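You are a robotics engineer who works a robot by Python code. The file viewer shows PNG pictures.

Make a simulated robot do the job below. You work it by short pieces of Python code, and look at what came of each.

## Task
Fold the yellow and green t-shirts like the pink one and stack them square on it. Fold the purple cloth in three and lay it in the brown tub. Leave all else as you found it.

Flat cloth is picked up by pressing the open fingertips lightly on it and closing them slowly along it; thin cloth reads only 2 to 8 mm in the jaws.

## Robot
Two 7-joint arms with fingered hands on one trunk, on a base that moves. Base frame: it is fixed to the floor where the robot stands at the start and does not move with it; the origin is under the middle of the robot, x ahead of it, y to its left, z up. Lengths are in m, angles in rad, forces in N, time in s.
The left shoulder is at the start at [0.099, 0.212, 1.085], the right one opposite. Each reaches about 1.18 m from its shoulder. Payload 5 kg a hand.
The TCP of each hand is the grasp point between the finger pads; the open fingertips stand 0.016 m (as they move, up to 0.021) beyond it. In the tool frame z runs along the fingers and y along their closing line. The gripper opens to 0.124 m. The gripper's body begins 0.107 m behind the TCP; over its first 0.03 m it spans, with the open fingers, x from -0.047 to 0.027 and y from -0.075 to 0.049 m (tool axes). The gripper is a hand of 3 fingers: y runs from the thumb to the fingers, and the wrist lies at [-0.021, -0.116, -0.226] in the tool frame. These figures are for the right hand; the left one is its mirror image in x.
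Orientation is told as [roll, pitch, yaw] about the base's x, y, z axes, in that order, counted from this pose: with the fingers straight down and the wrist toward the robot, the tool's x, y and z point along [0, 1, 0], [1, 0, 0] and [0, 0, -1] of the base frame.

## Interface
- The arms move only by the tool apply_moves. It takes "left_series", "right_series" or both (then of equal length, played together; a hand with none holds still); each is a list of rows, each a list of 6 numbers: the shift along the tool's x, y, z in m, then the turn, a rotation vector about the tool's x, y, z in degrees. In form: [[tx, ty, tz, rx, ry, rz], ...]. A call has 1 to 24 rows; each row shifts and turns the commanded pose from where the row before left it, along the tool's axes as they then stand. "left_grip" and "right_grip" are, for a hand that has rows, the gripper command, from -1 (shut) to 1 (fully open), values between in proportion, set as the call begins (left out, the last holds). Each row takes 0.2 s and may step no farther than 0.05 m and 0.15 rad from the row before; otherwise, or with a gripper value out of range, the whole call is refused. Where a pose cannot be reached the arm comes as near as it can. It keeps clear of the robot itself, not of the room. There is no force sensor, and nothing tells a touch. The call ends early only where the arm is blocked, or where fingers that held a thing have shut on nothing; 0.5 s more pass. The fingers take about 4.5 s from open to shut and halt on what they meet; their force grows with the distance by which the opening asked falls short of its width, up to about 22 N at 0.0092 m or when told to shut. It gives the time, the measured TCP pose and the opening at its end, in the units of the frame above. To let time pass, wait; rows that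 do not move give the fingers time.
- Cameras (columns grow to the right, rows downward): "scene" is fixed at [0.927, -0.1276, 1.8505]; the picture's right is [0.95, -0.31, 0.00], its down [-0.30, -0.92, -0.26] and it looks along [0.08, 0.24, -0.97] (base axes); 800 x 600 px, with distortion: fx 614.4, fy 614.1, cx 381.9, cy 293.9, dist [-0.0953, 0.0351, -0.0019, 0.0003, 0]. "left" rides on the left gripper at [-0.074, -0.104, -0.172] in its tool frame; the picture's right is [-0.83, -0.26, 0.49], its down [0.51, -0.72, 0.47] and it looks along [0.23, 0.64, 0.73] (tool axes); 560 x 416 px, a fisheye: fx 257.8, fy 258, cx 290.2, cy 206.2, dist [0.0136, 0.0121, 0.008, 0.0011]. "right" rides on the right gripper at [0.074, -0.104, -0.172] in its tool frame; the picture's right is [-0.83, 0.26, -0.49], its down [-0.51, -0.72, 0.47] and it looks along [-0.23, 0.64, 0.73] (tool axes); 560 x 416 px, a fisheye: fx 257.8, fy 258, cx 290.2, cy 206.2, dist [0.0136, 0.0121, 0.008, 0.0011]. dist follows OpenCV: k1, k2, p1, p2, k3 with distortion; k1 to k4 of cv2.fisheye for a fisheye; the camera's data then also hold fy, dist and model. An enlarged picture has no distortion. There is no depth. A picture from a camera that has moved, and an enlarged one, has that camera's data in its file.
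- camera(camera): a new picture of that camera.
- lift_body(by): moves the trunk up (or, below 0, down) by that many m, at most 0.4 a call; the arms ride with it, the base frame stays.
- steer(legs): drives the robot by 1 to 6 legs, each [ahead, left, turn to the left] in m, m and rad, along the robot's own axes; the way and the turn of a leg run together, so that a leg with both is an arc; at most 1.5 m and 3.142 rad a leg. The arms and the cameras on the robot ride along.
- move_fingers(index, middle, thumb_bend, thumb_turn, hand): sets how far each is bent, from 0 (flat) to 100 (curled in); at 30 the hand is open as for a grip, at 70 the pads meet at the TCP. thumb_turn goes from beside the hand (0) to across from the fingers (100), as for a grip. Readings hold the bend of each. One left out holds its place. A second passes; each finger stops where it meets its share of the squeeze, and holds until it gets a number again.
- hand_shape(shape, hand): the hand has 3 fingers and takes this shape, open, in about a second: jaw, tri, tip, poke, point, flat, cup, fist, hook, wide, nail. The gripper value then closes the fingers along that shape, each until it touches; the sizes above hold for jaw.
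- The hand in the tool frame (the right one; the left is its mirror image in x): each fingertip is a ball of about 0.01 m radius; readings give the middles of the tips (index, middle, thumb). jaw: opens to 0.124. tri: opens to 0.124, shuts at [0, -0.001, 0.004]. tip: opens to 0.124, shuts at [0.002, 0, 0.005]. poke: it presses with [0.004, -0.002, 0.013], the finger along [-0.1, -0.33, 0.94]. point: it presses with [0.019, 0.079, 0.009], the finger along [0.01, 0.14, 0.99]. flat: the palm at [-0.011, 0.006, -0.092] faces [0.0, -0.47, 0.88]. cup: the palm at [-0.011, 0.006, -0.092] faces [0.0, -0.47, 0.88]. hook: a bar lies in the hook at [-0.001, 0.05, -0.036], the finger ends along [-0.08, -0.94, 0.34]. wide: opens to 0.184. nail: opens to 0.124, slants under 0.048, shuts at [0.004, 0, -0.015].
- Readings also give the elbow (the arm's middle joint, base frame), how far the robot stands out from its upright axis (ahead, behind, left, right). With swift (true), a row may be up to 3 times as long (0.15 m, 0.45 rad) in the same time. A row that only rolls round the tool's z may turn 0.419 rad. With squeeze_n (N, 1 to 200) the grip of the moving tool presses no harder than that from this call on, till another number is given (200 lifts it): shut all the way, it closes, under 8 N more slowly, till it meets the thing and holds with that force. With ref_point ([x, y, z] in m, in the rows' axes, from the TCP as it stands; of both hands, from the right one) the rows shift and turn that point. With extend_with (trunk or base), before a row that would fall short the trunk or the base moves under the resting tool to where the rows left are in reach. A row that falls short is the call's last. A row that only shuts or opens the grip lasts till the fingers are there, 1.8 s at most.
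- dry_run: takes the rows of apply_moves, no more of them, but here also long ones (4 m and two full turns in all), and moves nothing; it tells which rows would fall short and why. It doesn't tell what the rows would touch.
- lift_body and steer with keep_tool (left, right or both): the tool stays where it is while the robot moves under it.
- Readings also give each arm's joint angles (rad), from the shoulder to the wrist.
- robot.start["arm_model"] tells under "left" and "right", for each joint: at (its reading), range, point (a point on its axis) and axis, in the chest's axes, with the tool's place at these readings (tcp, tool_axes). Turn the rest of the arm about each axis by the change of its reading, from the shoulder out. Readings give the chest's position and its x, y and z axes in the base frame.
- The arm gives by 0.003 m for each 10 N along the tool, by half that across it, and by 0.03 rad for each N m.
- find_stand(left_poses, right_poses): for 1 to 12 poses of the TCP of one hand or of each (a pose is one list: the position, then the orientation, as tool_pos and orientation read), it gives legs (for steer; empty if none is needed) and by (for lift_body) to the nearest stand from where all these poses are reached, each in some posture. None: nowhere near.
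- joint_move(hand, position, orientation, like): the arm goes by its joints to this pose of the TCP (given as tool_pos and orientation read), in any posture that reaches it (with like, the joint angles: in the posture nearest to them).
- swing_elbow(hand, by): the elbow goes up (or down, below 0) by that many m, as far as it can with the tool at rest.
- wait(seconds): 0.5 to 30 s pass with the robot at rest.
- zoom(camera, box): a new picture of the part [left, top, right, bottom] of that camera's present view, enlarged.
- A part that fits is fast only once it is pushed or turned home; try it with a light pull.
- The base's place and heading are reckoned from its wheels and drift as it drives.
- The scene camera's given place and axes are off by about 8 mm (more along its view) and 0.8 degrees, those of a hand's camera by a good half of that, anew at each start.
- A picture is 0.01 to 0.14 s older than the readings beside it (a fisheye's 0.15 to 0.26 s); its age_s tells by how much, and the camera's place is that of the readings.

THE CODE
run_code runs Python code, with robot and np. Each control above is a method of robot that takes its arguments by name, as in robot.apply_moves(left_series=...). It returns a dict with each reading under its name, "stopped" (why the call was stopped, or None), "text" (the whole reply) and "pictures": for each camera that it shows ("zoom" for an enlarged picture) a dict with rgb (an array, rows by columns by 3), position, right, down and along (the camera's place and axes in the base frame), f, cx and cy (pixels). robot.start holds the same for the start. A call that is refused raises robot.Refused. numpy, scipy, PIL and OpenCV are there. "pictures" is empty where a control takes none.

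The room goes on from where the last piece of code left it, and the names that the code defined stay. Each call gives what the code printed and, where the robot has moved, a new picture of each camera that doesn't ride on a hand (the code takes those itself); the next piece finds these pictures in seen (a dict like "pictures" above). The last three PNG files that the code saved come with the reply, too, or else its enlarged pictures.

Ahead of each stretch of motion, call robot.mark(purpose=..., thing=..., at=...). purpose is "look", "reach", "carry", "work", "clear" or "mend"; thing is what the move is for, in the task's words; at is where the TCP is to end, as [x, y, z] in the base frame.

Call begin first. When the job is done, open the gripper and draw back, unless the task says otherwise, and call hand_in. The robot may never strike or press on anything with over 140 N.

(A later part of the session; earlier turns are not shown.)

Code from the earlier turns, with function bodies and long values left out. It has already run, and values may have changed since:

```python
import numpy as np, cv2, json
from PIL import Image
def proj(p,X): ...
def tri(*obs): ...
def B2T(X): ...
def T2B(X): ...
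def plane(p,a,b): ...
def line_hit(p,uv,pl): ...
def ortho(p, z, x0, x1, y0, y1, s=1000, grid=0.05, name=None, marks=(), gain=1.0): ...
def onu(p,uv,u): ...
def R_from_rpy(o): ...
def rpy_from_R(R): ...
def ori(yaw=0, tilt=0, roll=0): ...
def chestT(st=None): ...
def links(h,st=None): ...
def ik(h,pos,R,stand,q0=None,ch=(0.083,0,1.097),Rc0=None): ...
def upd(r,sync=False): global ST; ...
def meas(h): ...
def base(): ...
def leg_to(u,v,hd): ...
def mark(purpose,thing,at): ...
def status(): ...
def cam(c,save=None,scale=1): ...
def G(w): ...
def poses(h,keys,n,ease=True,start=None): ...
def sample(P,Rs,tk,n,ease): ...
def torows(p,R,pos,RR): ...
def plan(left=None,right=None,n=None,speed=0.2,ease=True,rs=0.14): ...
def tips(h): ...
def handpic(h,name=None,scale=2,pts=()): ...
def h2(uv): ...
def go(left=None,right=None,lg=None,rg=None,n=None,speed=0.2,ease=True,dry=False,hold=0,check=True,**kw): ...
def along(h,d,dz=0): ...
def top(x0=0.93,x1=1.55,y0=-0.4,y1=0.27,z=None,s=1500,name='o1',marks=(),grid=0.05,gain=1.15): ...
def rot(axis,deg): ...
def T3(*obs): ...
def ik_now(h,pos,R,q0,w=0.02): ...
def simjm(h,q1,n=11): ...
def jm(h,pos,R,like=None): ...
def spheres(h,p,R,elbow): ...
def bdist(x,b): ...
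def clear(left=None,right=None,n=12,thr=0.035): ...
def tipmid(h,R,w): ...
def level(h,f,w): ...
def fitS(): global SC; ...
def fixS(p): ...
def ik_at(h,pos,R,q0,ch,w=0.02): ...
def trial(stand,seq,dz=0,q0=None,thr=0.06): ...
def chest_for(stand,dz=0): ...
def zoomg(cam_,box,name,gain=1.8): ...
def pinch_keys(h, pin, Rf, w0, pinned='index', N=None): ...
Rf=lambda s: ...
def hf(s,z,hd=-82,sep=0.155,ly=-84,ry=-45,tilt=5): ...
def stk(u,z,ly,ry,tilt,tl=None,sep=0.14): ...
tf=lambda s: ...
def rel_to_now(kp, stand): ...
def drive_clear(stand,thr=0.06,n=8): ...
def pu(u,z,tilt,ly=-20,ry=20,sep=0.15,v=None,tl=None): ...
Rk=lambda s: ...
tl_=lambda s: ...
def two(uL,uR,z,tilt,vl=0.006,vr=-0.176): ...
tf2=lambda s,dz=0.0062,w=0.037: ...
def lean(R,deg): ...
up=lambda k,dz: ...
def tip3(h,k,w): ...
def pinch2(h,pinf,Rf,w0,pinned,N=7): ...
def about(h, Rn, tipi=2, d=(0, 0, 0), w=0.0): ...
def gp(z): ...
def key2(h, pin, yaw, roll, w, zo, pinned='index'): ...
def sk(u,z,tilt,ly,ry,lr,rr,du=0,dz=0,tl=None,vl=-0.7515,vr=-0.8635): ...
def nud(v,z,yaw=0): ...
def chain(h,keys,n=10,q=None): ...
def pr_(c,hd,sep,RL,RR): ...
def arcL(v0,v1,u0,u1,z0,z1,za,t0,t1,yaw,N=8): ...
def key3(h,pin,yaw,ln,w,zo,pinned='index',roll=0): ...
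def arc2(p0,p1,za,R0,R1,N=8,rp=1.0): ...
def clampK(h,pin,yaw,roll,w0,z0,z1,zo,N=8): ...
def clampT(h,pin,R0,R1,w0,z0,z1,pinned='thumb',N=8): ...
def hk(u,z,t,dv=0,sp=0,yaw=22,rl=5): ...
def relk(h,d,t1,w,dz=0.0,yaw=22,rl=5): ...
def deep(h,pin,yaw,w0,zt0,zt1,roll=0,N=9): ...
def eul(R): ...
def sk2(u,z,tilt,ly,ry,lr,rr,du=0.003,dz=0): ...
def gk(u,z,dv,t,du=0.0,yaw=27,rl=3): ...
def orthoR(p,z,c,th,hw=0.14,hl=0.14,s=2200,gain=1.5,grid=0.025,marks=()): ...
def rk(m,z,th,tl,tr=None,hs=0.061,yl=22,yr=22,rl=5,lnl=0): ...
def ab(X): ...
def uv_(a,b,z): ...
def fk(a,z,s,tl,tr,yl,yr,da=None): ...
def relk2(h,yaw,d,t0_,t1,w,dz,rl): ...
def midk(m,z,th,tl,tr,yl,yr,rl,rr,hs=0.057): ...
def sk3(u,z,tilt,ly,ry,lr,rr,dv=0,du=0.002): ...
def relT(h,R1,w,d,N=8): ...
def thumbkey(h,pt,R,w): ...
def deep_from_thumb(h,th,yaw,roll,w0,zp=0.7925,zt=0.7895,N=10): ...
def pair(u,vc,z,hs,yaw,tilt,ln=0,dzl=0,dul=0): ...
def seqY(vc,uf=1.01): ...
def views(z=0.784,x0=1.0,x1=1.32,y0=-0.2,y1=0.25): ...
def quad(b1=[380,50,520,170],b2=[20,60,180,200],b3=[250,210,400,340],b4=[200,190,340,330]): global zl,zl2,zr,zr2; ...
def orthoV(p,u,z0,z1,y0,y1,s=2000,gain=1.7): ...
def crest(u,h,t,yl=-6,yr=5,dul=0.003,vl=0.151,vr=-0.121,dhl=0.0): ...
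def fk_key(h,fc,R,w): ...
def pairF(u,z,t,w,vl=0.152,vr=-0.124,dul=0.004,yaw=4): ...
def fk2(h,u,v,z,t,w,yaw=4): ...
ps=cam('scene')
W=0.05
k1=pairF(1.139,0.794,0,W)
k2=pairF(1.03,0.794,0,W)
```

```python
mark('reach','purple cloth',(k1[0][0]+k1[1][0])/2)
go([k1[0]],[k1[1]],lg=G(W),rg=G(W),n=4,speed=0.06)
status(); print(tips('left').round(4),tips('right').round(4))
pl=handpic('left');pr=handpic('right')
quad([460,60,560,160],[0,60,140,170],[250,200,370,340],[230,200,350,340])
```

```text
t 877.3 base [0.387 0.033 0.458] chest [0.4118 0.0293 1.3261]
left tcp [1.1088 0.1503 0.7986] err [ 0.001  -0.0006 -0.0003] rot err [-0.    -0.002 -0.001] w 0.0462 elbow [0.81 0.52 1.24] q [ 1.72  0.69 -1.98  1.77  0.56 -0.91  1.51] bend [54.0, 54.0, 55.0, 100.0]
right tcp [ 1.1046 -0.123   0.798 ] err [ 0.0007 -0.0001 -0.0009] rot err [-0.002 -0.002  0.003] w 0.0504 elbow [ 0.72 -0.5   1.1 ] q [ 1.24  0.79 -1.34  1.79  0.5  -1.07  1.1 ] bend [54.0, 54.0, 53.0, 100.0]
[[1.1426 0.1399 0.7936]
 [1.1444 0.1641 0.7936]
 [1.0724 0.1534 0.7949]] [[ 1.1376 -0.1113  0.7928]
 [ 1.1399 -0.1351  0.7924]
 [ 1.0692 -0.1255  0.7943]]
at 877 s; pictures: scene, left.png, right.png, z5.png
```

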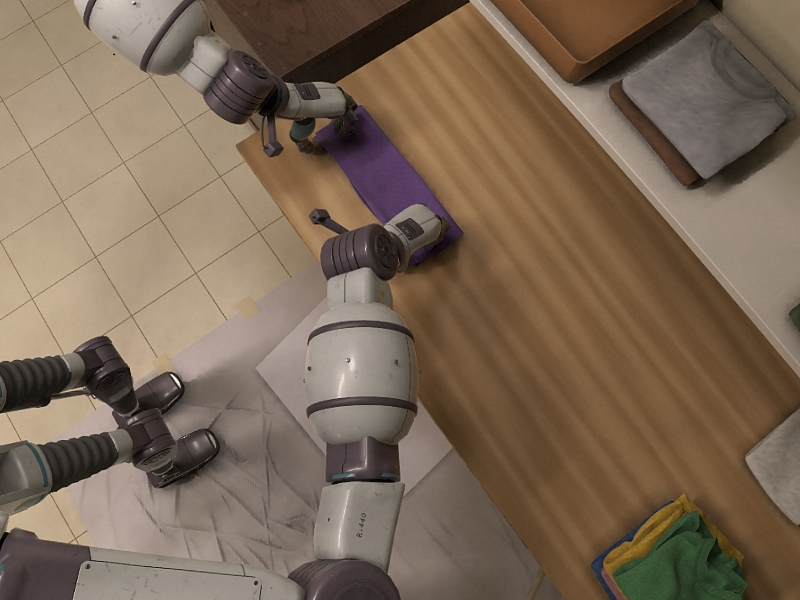

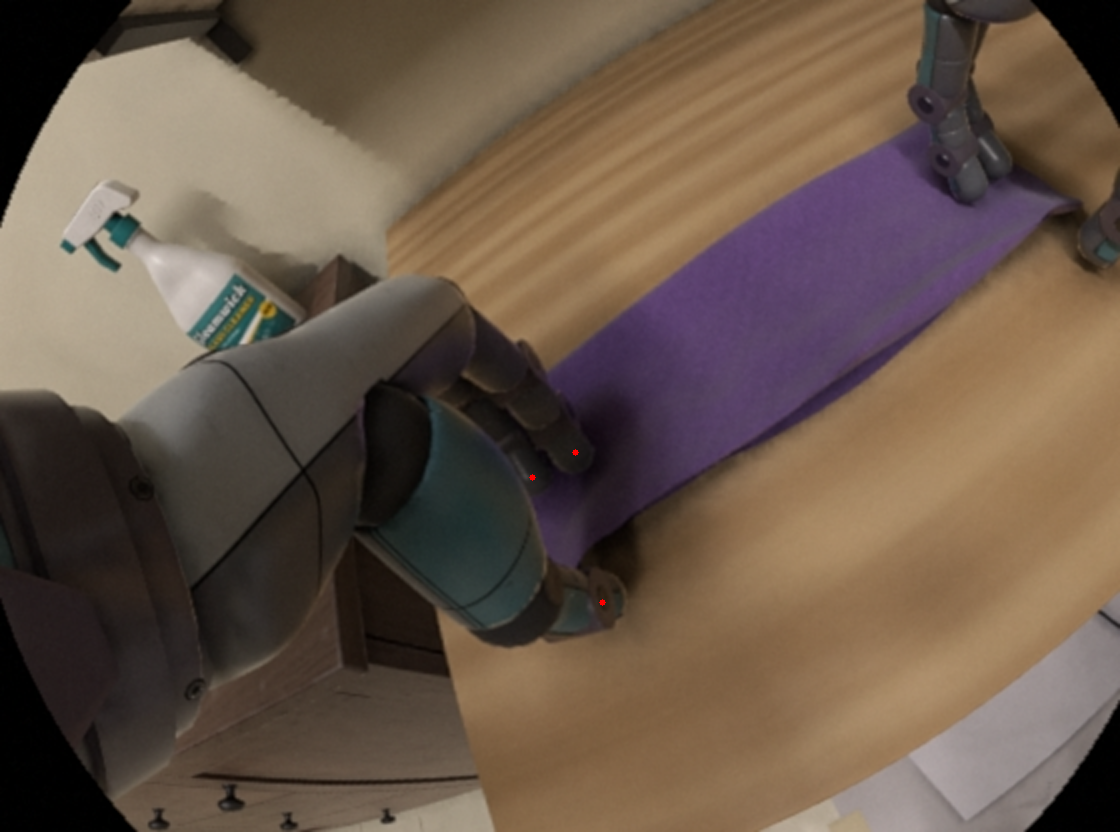

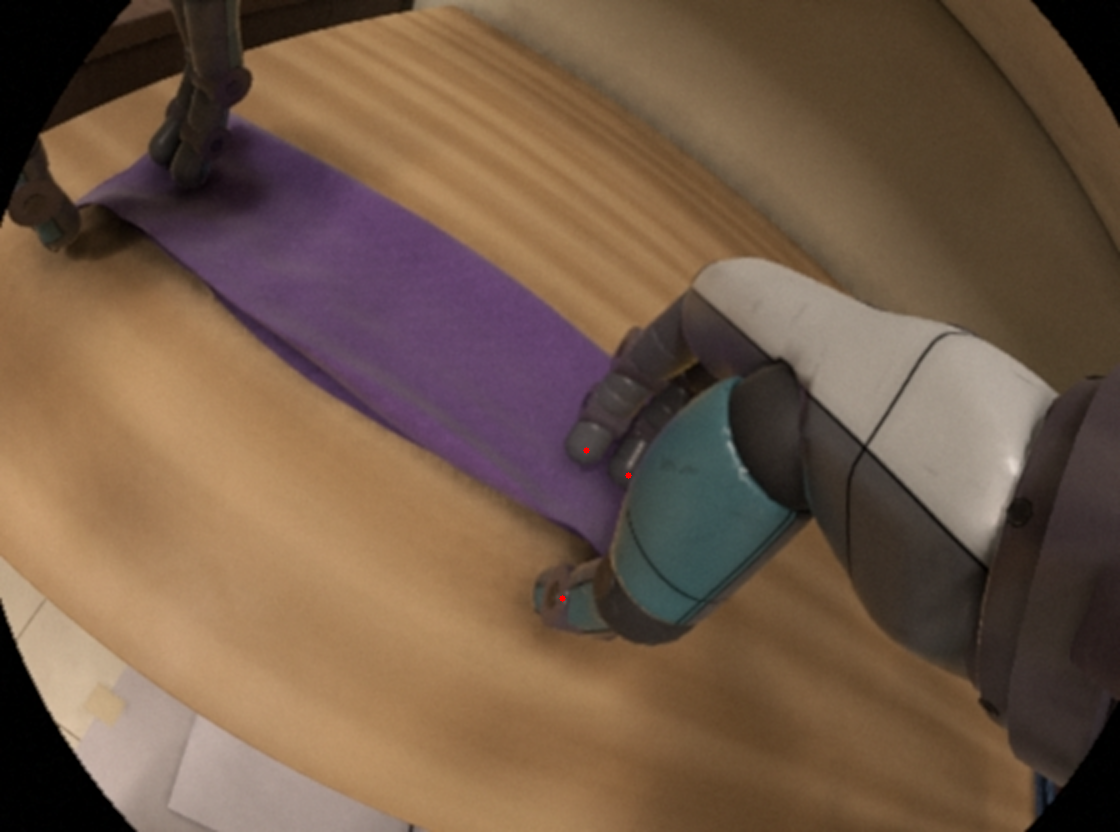

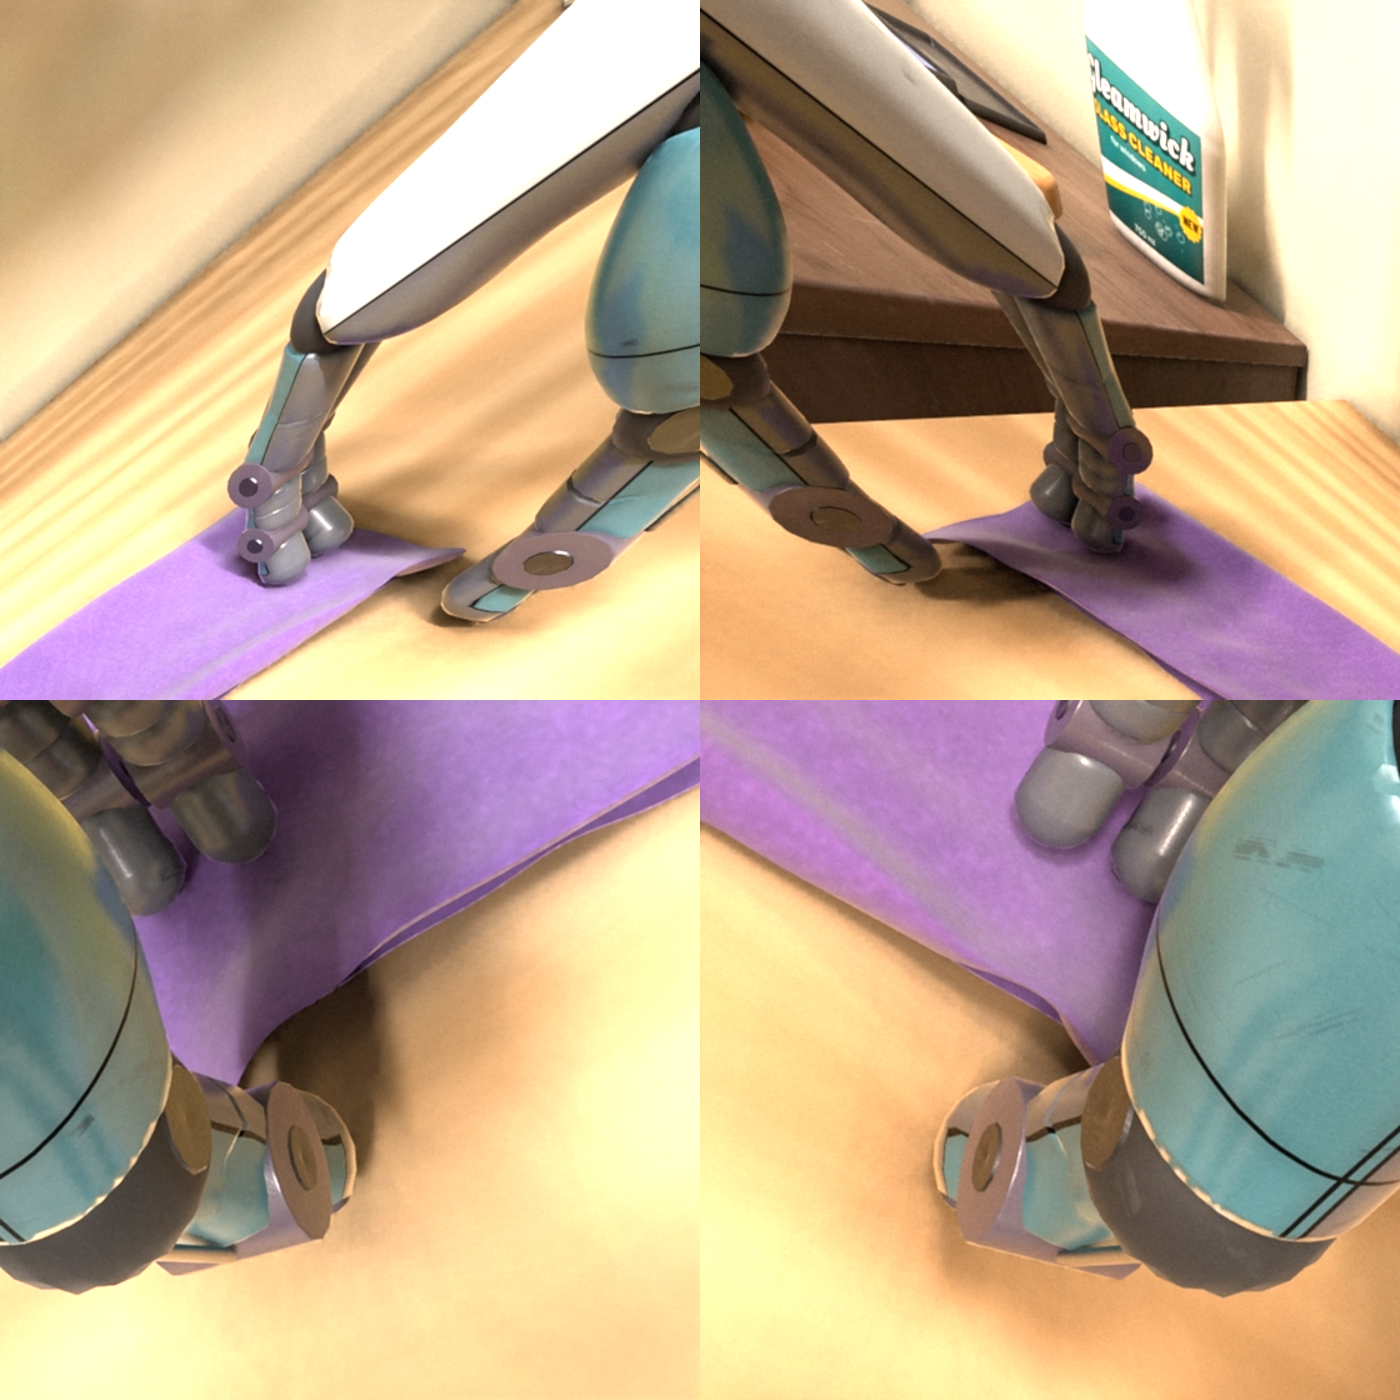

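```python
ka=pairF(1.138,0.791,-2,W); kb=pairF(1.118,0.791,-2,W)
k2=pairF(1.03,0.791,-2,W)
mark('work','purple cloth',(k2[0][0]+k2[1][0])/2)
go([ka[0]],[ka[1]],n=2,speed=0.06)
status(); print(tips('left').round(4),tips('right').round(4))
```

```text
t 878.7 base [0.387 0.033 0.458] chest [0.4117 0.0294 1.3266]
left tcp [1.1077 0.1498 0.7969] err [ 0.0007 -0.0011 -0.0002] rot err [-0.002 -0.006 -0.   ] w 0.0464 elbow [0.81 0.52 1.24] q [ 1.73  0.68 -2.    1.75  0.61 -0.9   1.49] bend [54.0, 54.0, 55.0, 100.0]
right tcp [ 1.1037 -0.1235  0.7969] err [ 0.0007 -0.0005 -0.0002] rot err [ 0.    -0.005  0.003] w 0.0508 elbow [ 0.73 -0.5   1.11] q [ 1.26  0.79 -1.36  1.77  0.54 -1.07  1.09] bend [54.0, 54.0, 52.0, 100.0]
[[1.1413 0.1394 0.7908]
 [1.1442 0.1641 0.7913]
 [1.0712 0.1529 0.7944]] [[ 1.1366 -0.1117  0.7907]
 [ 1.1388 -0.1355  0.7902]
 [ 1.0682 -0.126   0.7944]]
at 879 s; pictures: scene
```

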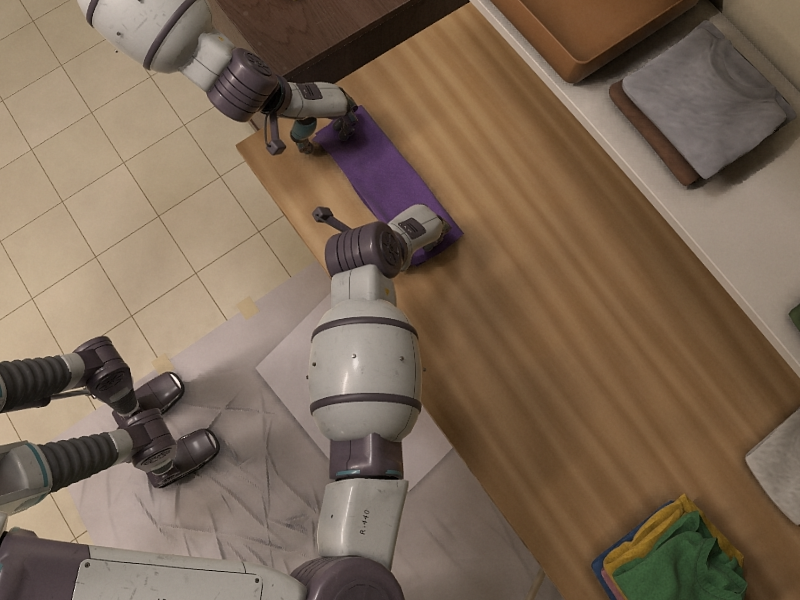

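```python
kb=pairF(1.075,0.791,-2,W)
go([kb[0]],[kb[1]],speed=0.06)
status(); print(tips('left').round(4),tips('right').round(4))
pl=handpic('left');pr=handpic('right')
quad([460,60,560,160],[0,60,140,170],[250,200,370,340],[230,200,350,340])
ps=views(0.786,0.93,1.28,-0.2,0.25)
Image.open('z5.png').save('z5.png')
```

```text
t 880.4 base [0.387 0.033 0.458] chest [0.4119 0.0293 1.3257]
left tcp [1.0452 0.1508 0.7968] err [ 0.0012 -0.0001 -0.0003] rot err [-0.002 -0.006 -0.   ] w 0.0464 elbow [0.79 0.54 1.24] q [ 1.71  0.74 -2.01  1.91  0.52 -0.99  1.58] bend [54.0, 54.0, 55.0, 100.0]
right tcp [ 1.0411 -0.1233  0.7968] err [ 0.0011 -0.0004 -0.0003] rot err [ 0.    -0.007  0.004] w 0.0513 elbow [ 0.7  -0.52  1.11] q [ 1.21  0.86 -1.37  1.93  0.47 -1.13  1.18] bend [54.0, 54.0, 52.0, 100.0]
[[1.0788 0.1404 0.7907]
 [1.0816 0.1651 0.7912]
 [1.0086 0.1539 0.7943]] [[ 1.074  -0.1116  0.7907]
 [ 1.0763 -0.1354  0.7901]
 [ 1.0057 -0.1259  0.7942]]
at 880 s; pictures: scene, left.png, right.png, z5.png
```

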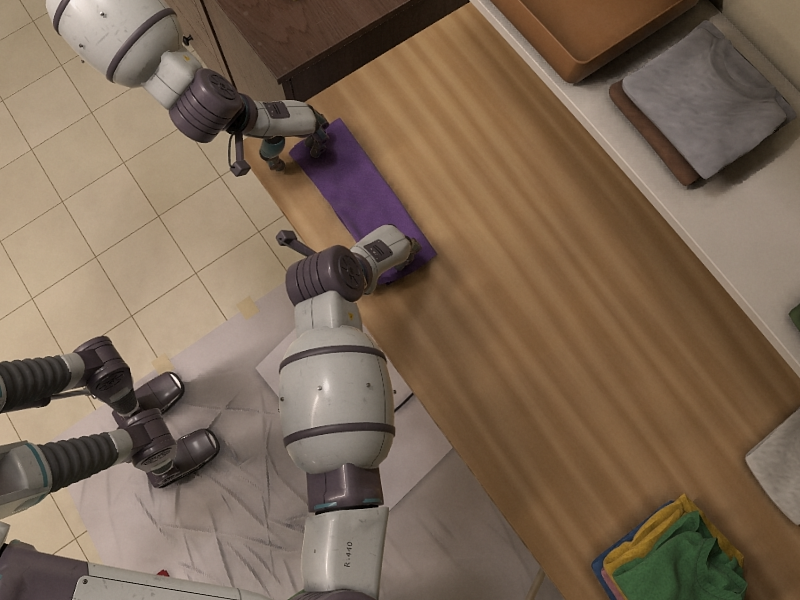

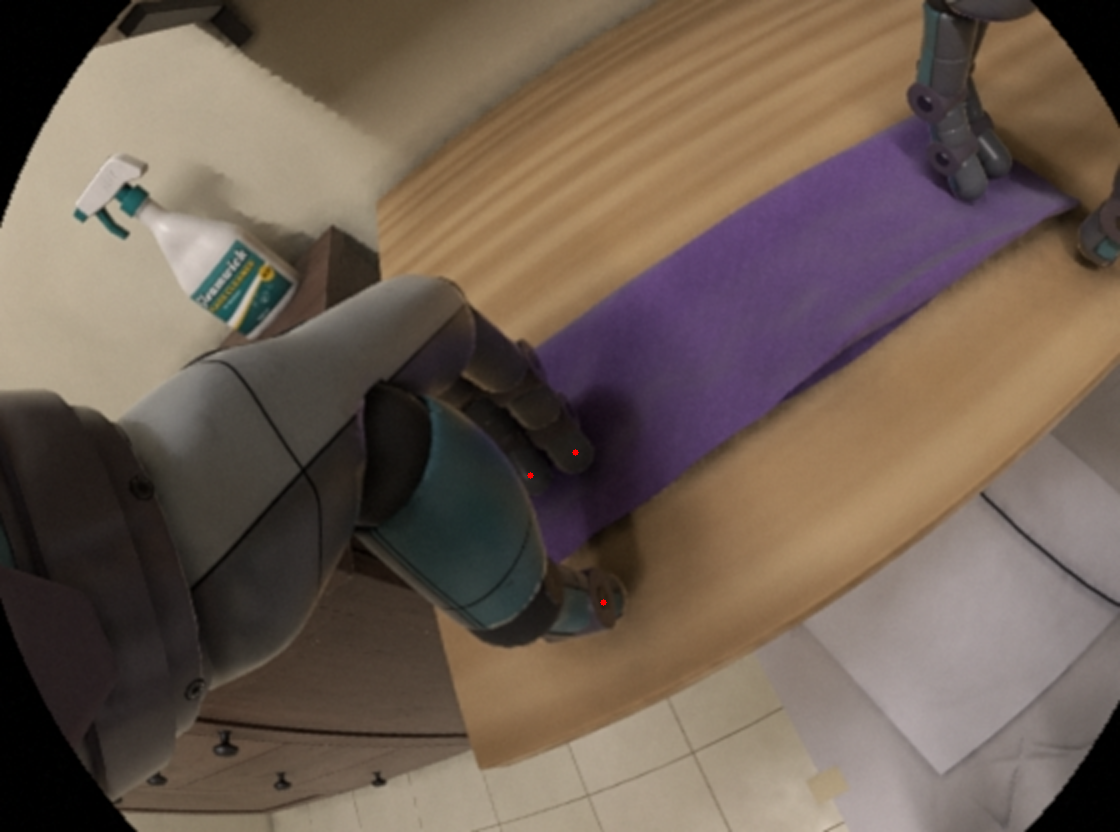

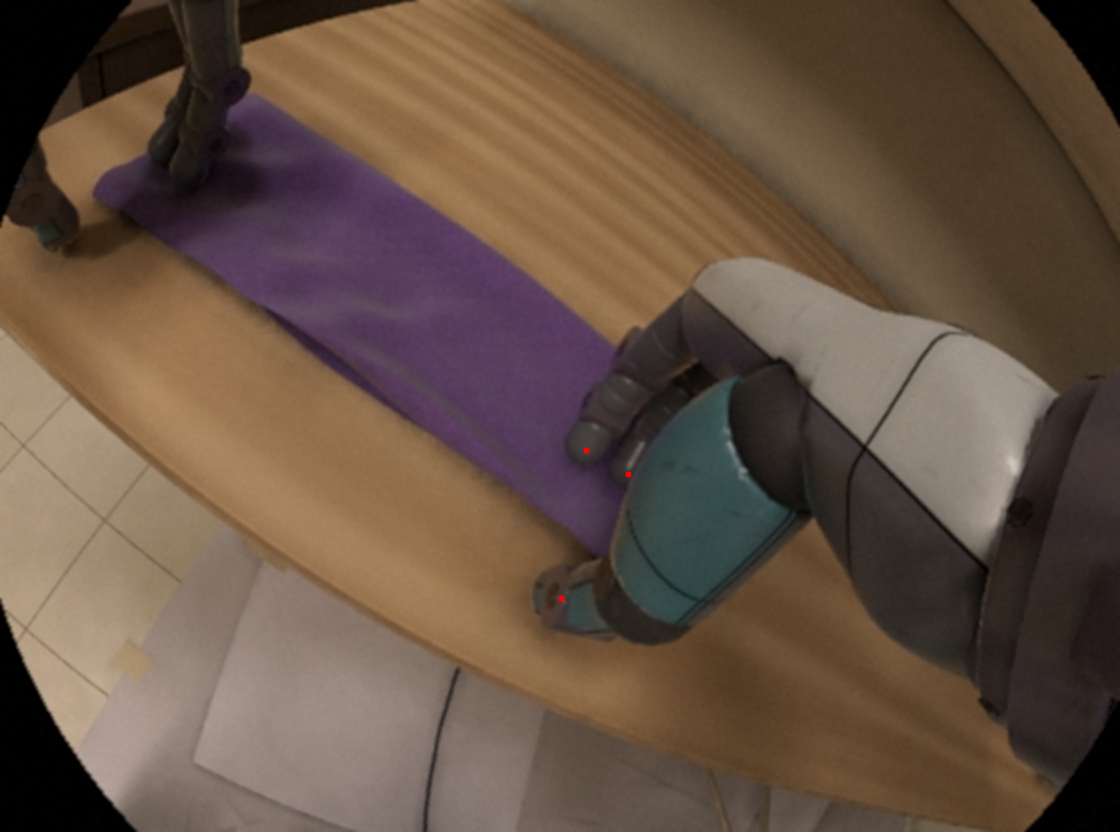

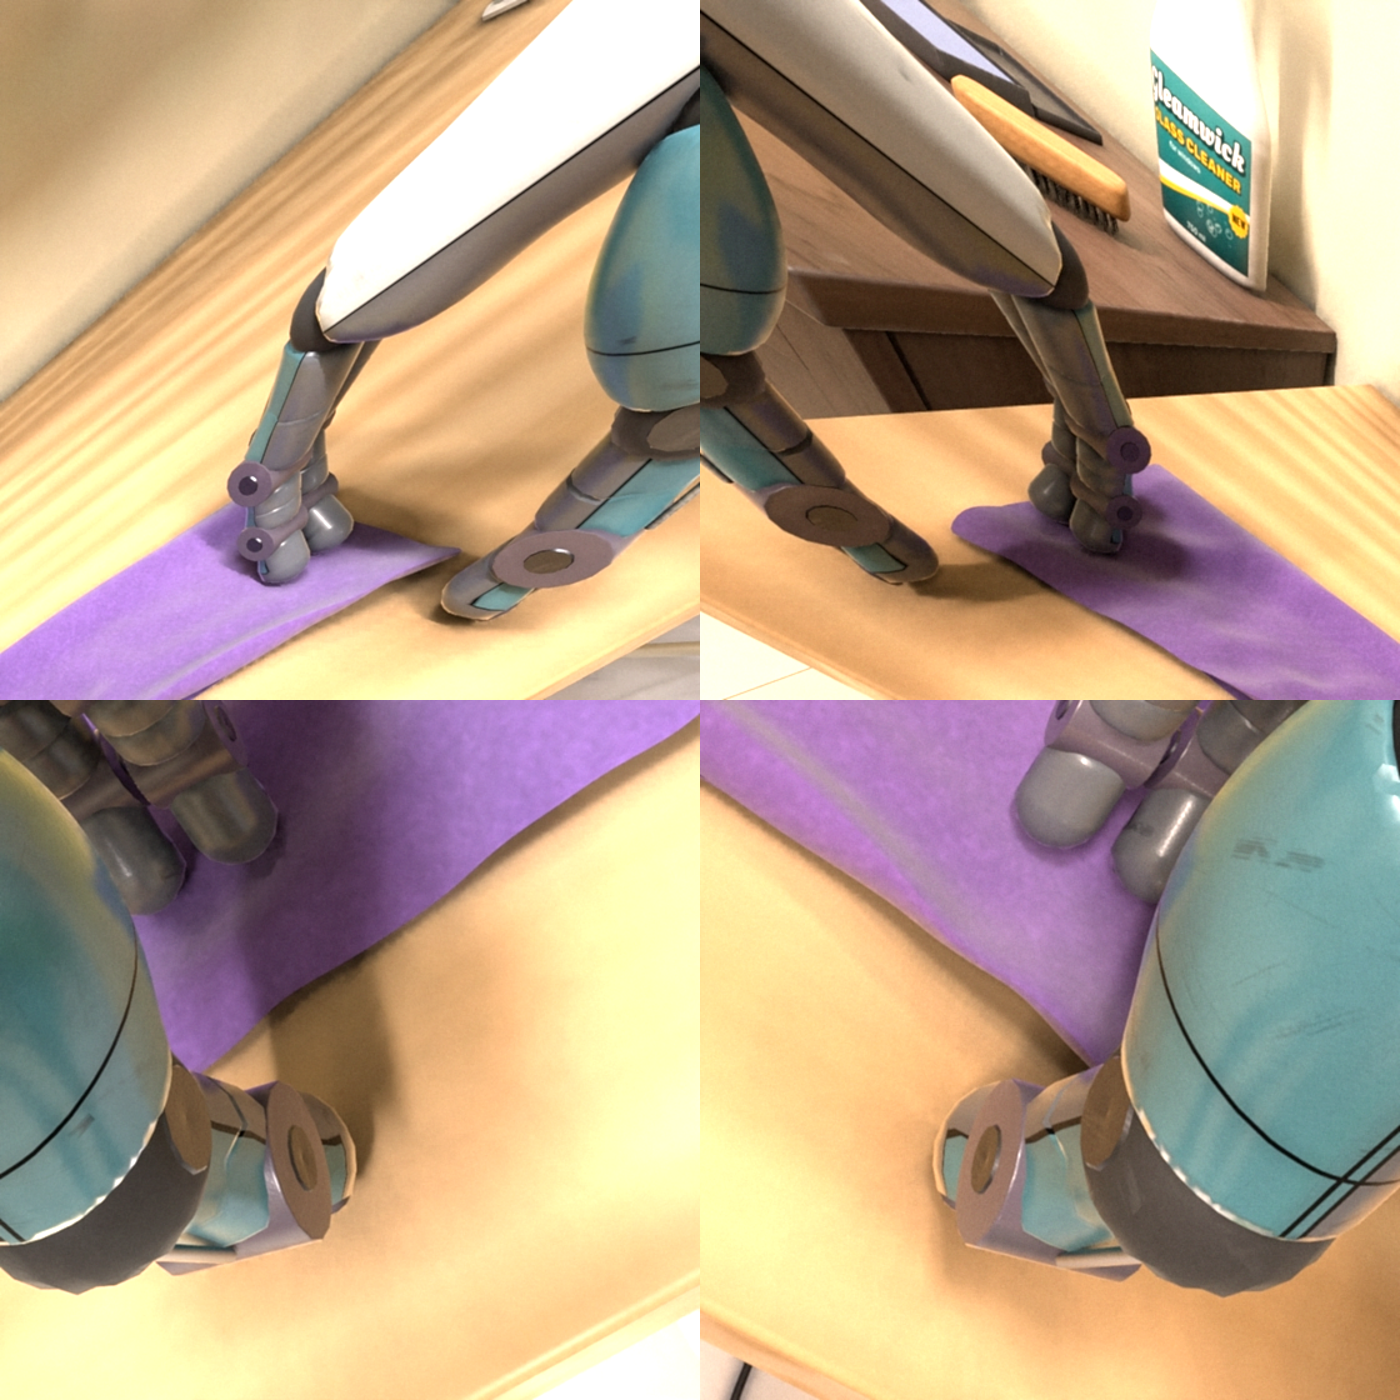

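View /tmp/o2.png

```text
The path /tmp/o2.png does not exist. Please provide a valid path.
```

```python
Image.open('o2.png').save('o2.png')
import os; print(os.getcwd())
```

```text
/workdir/runs/start0
at 880 s; pictures: o2.png
```

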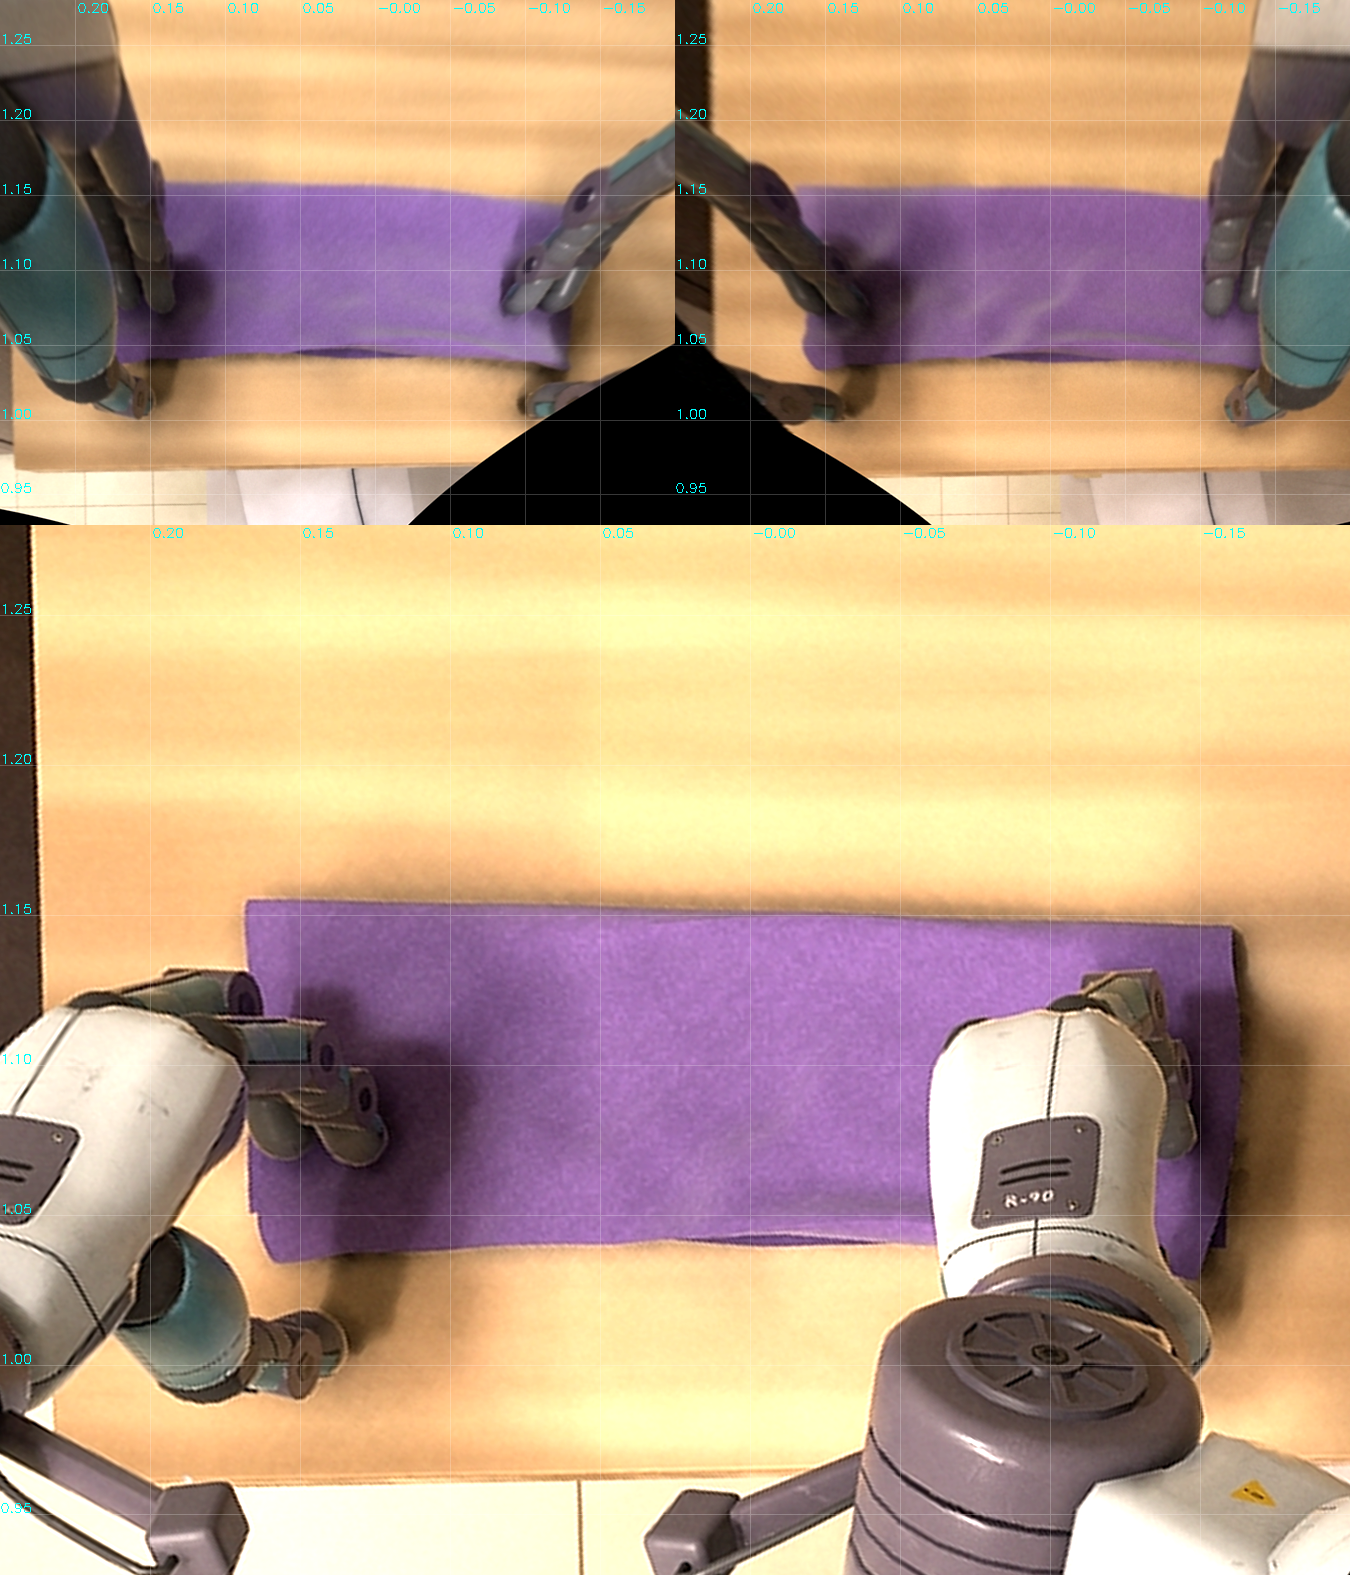

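```python
def pF(ul,ur,zl_,zr_,t,w,vl=0.152,vr=-0.124):
    return fk2('left',ul,vl,zl_,t,w), fk2('right',ur,vr,zr_,t,w)
ka=pF(1.070,1.066,0.7895,0.7905,-2,W); kb=pF(0.992,0.995,0.7895,0.7905,-2,W)
clear([ka[0],kb[0]],[ka[1],kb[1]])
```

```text
left end q [ 1.67  0.81 -2.03  2.11  0.4  -1.11  1.67] elbow [0.77 0.57 1.22]
right end q [ 1.14  0.93 -1.39  2.12  0.38 -1.2   1.28] elbow [ 0.67 -0.54  1.11]
clear N 12 {}
at 880 s; pictures: none, as the robot has not moved
```

```python
kb=pF(0.987,0.995,0.7895,0.7905,-2,W)
mark('work','purple cloth',(kb[0][0]+kb[1][0])/2)
go([ka[0],kb[0]],[ka[1],kb[1]],speed=0.06)
status(); print(tips('left').round(4),tips('right').round(4))
pl=handpic('left');pr=handpic('right')
quad([460,60,560,160],[0,60,140,170],[250,200,370,340],[230,200,350,340])
ps=views(0.783,0.9,1.15,-0.2,0.25)
Image.open('z5.png').save('z5.png');Image.open('o2.png').save('o2.png')
```

```text
t 882.4 base [0.387 0.033 0.458] chest [0.4115 0.0293 1.3258]
left tcp [0.9521 0.1508 0.7961] err [ 0.0001 -0.0001  0.0005] rot err [-0.003 -0.009 -0.001] w 0.0466 elbow [0.77 0.57 1.22] q [ 1.66  0.82 -2.03  2.12  0.38 -1.12  1.68] bend [54.0, 54.0, 55.0, 100.0]
right tcp [ 0.9622 -0.1237  0.7965] err [ 0.0021 -0.0008 -0.0001] rot err [ 0.001 -0.01   0.004] w 0.0513 elbow [ 0.66 -0.54  1.11] q [ 1.13  0.93 -1.39  2.11  0.37 -1.19  1.27] bend [54.0, 54.0, 52.0, 100.0]
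[[0.9857 0.1404 0.7901]
 [0.9886 0.165  0.7906]
 [0.9156 0.1539 0.7935]] [[ 0.9951 -0.112   0.7905]
 [ 0.999  -0.1373  0.7907]
 [ 0.9267 -0.1263  0.7938]]
at 883 s; pictures: scene, right.png, z5.png, o2.png
```

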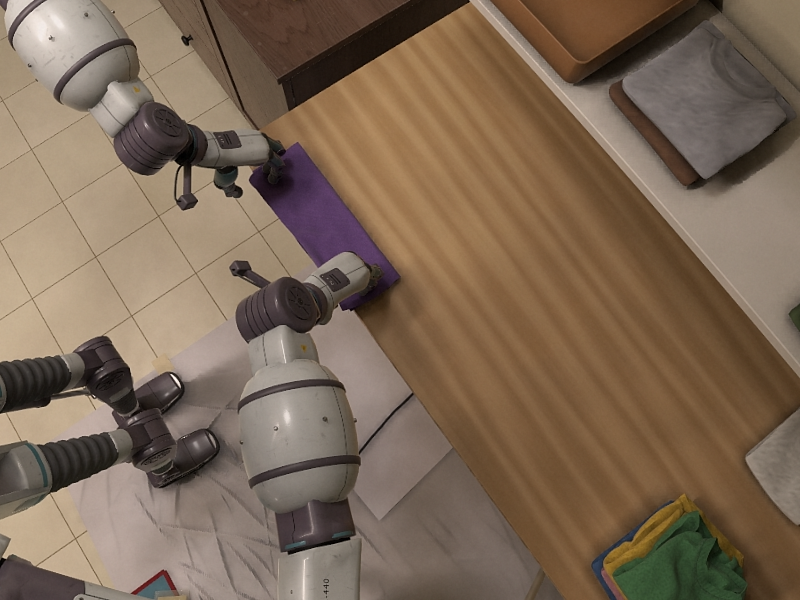

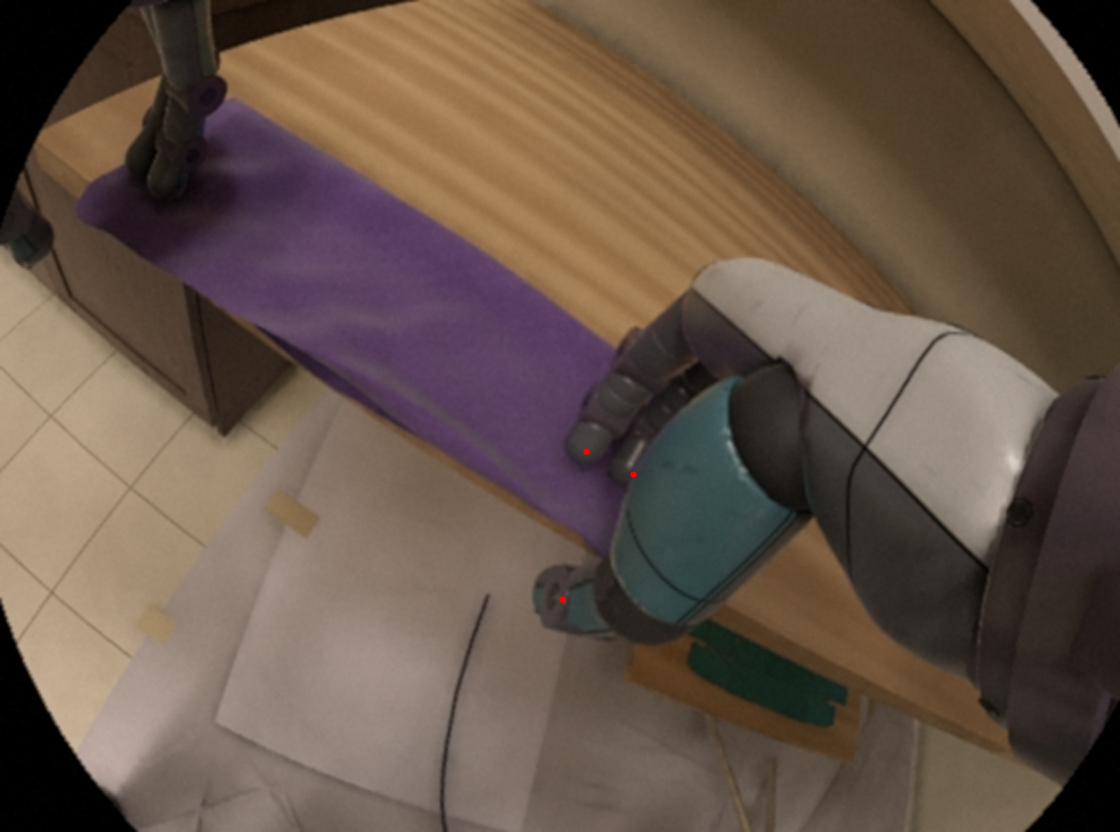

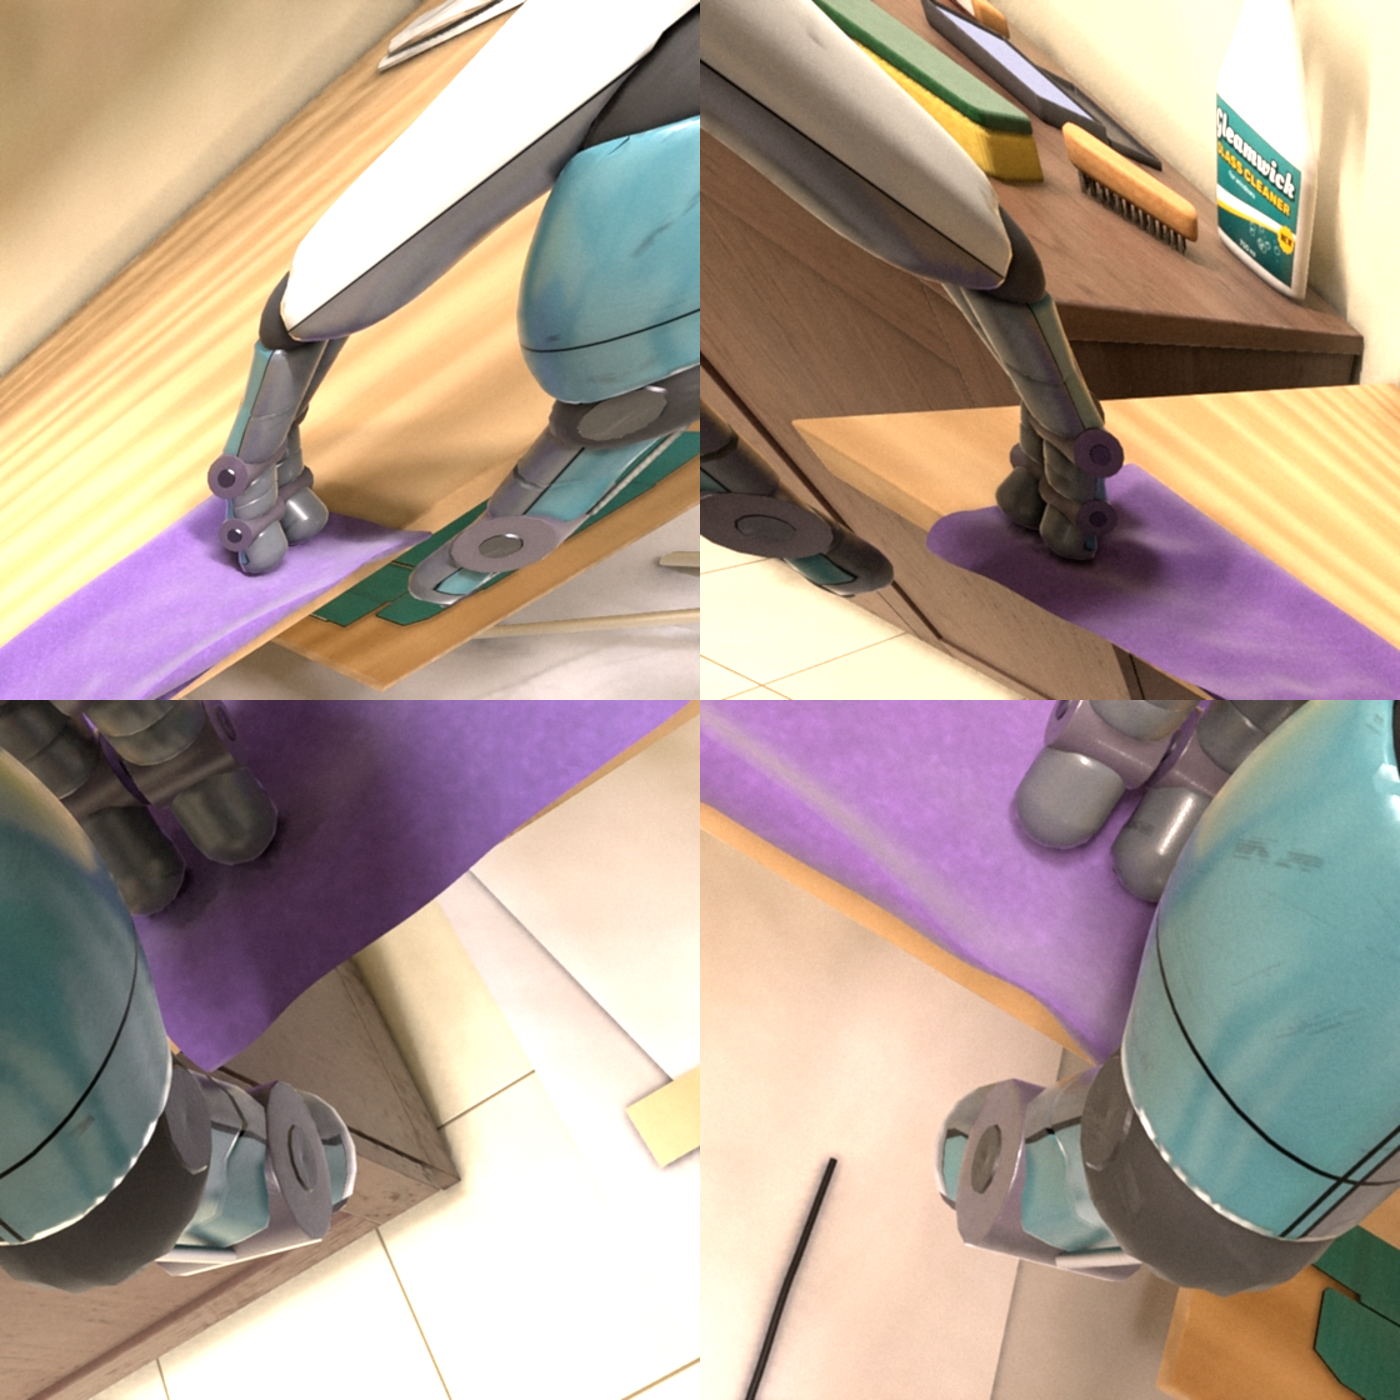

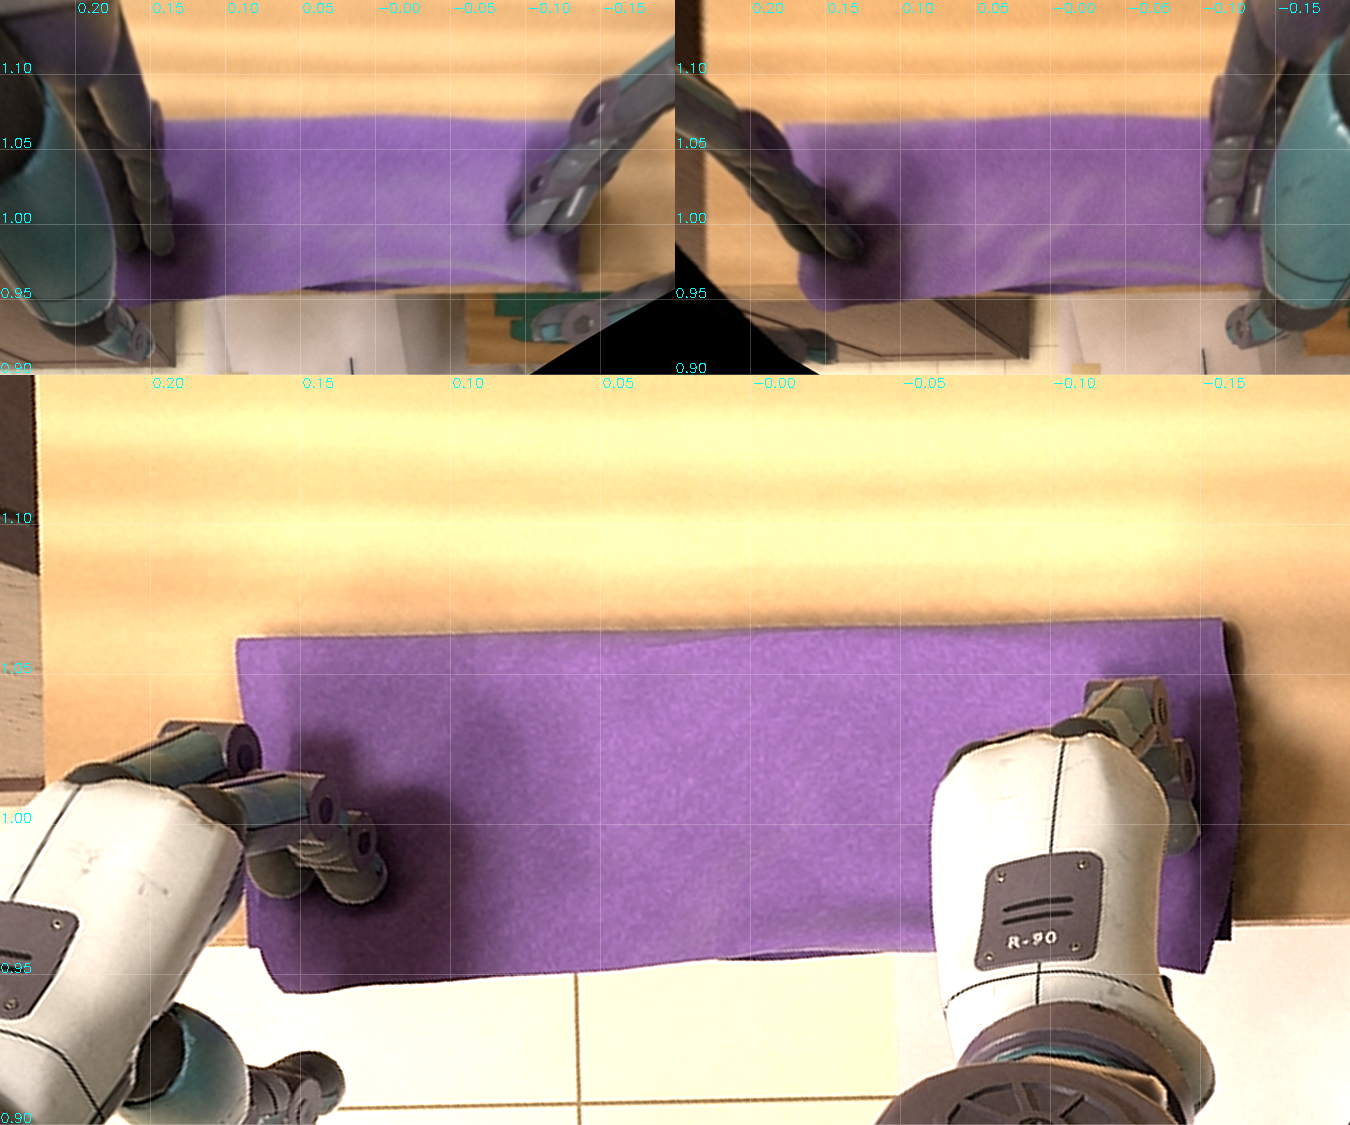

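```python
zl=robot.zoom(camera='left',box=[200,180,440,340])['pictures']['zoom']
zr=robot.zoom(camera='right',box=[180,160,420,350])['pictures']['zoom']
a_=ortho(zl,0.781,0.93,1.03,0.0,0.26,s=5000,grid=0.01,gain=1.7,marks=tips('left'))
b_=ortho(zr,0.781,0.93,1.03,-0.26,0.0,s=5000,grid=0.01,gain=1.7,marks=tips('right'))
Image.fromarray(np.vstack([a_,b_])).save('e1.png')
print(B2T(zl['position']),B2T(zr['position']))
```

```text
[0.8489 0.0849 0.9715] [ 0.8581 -0.0576  0.9707]
at 883 s; pictures: e1.png
```

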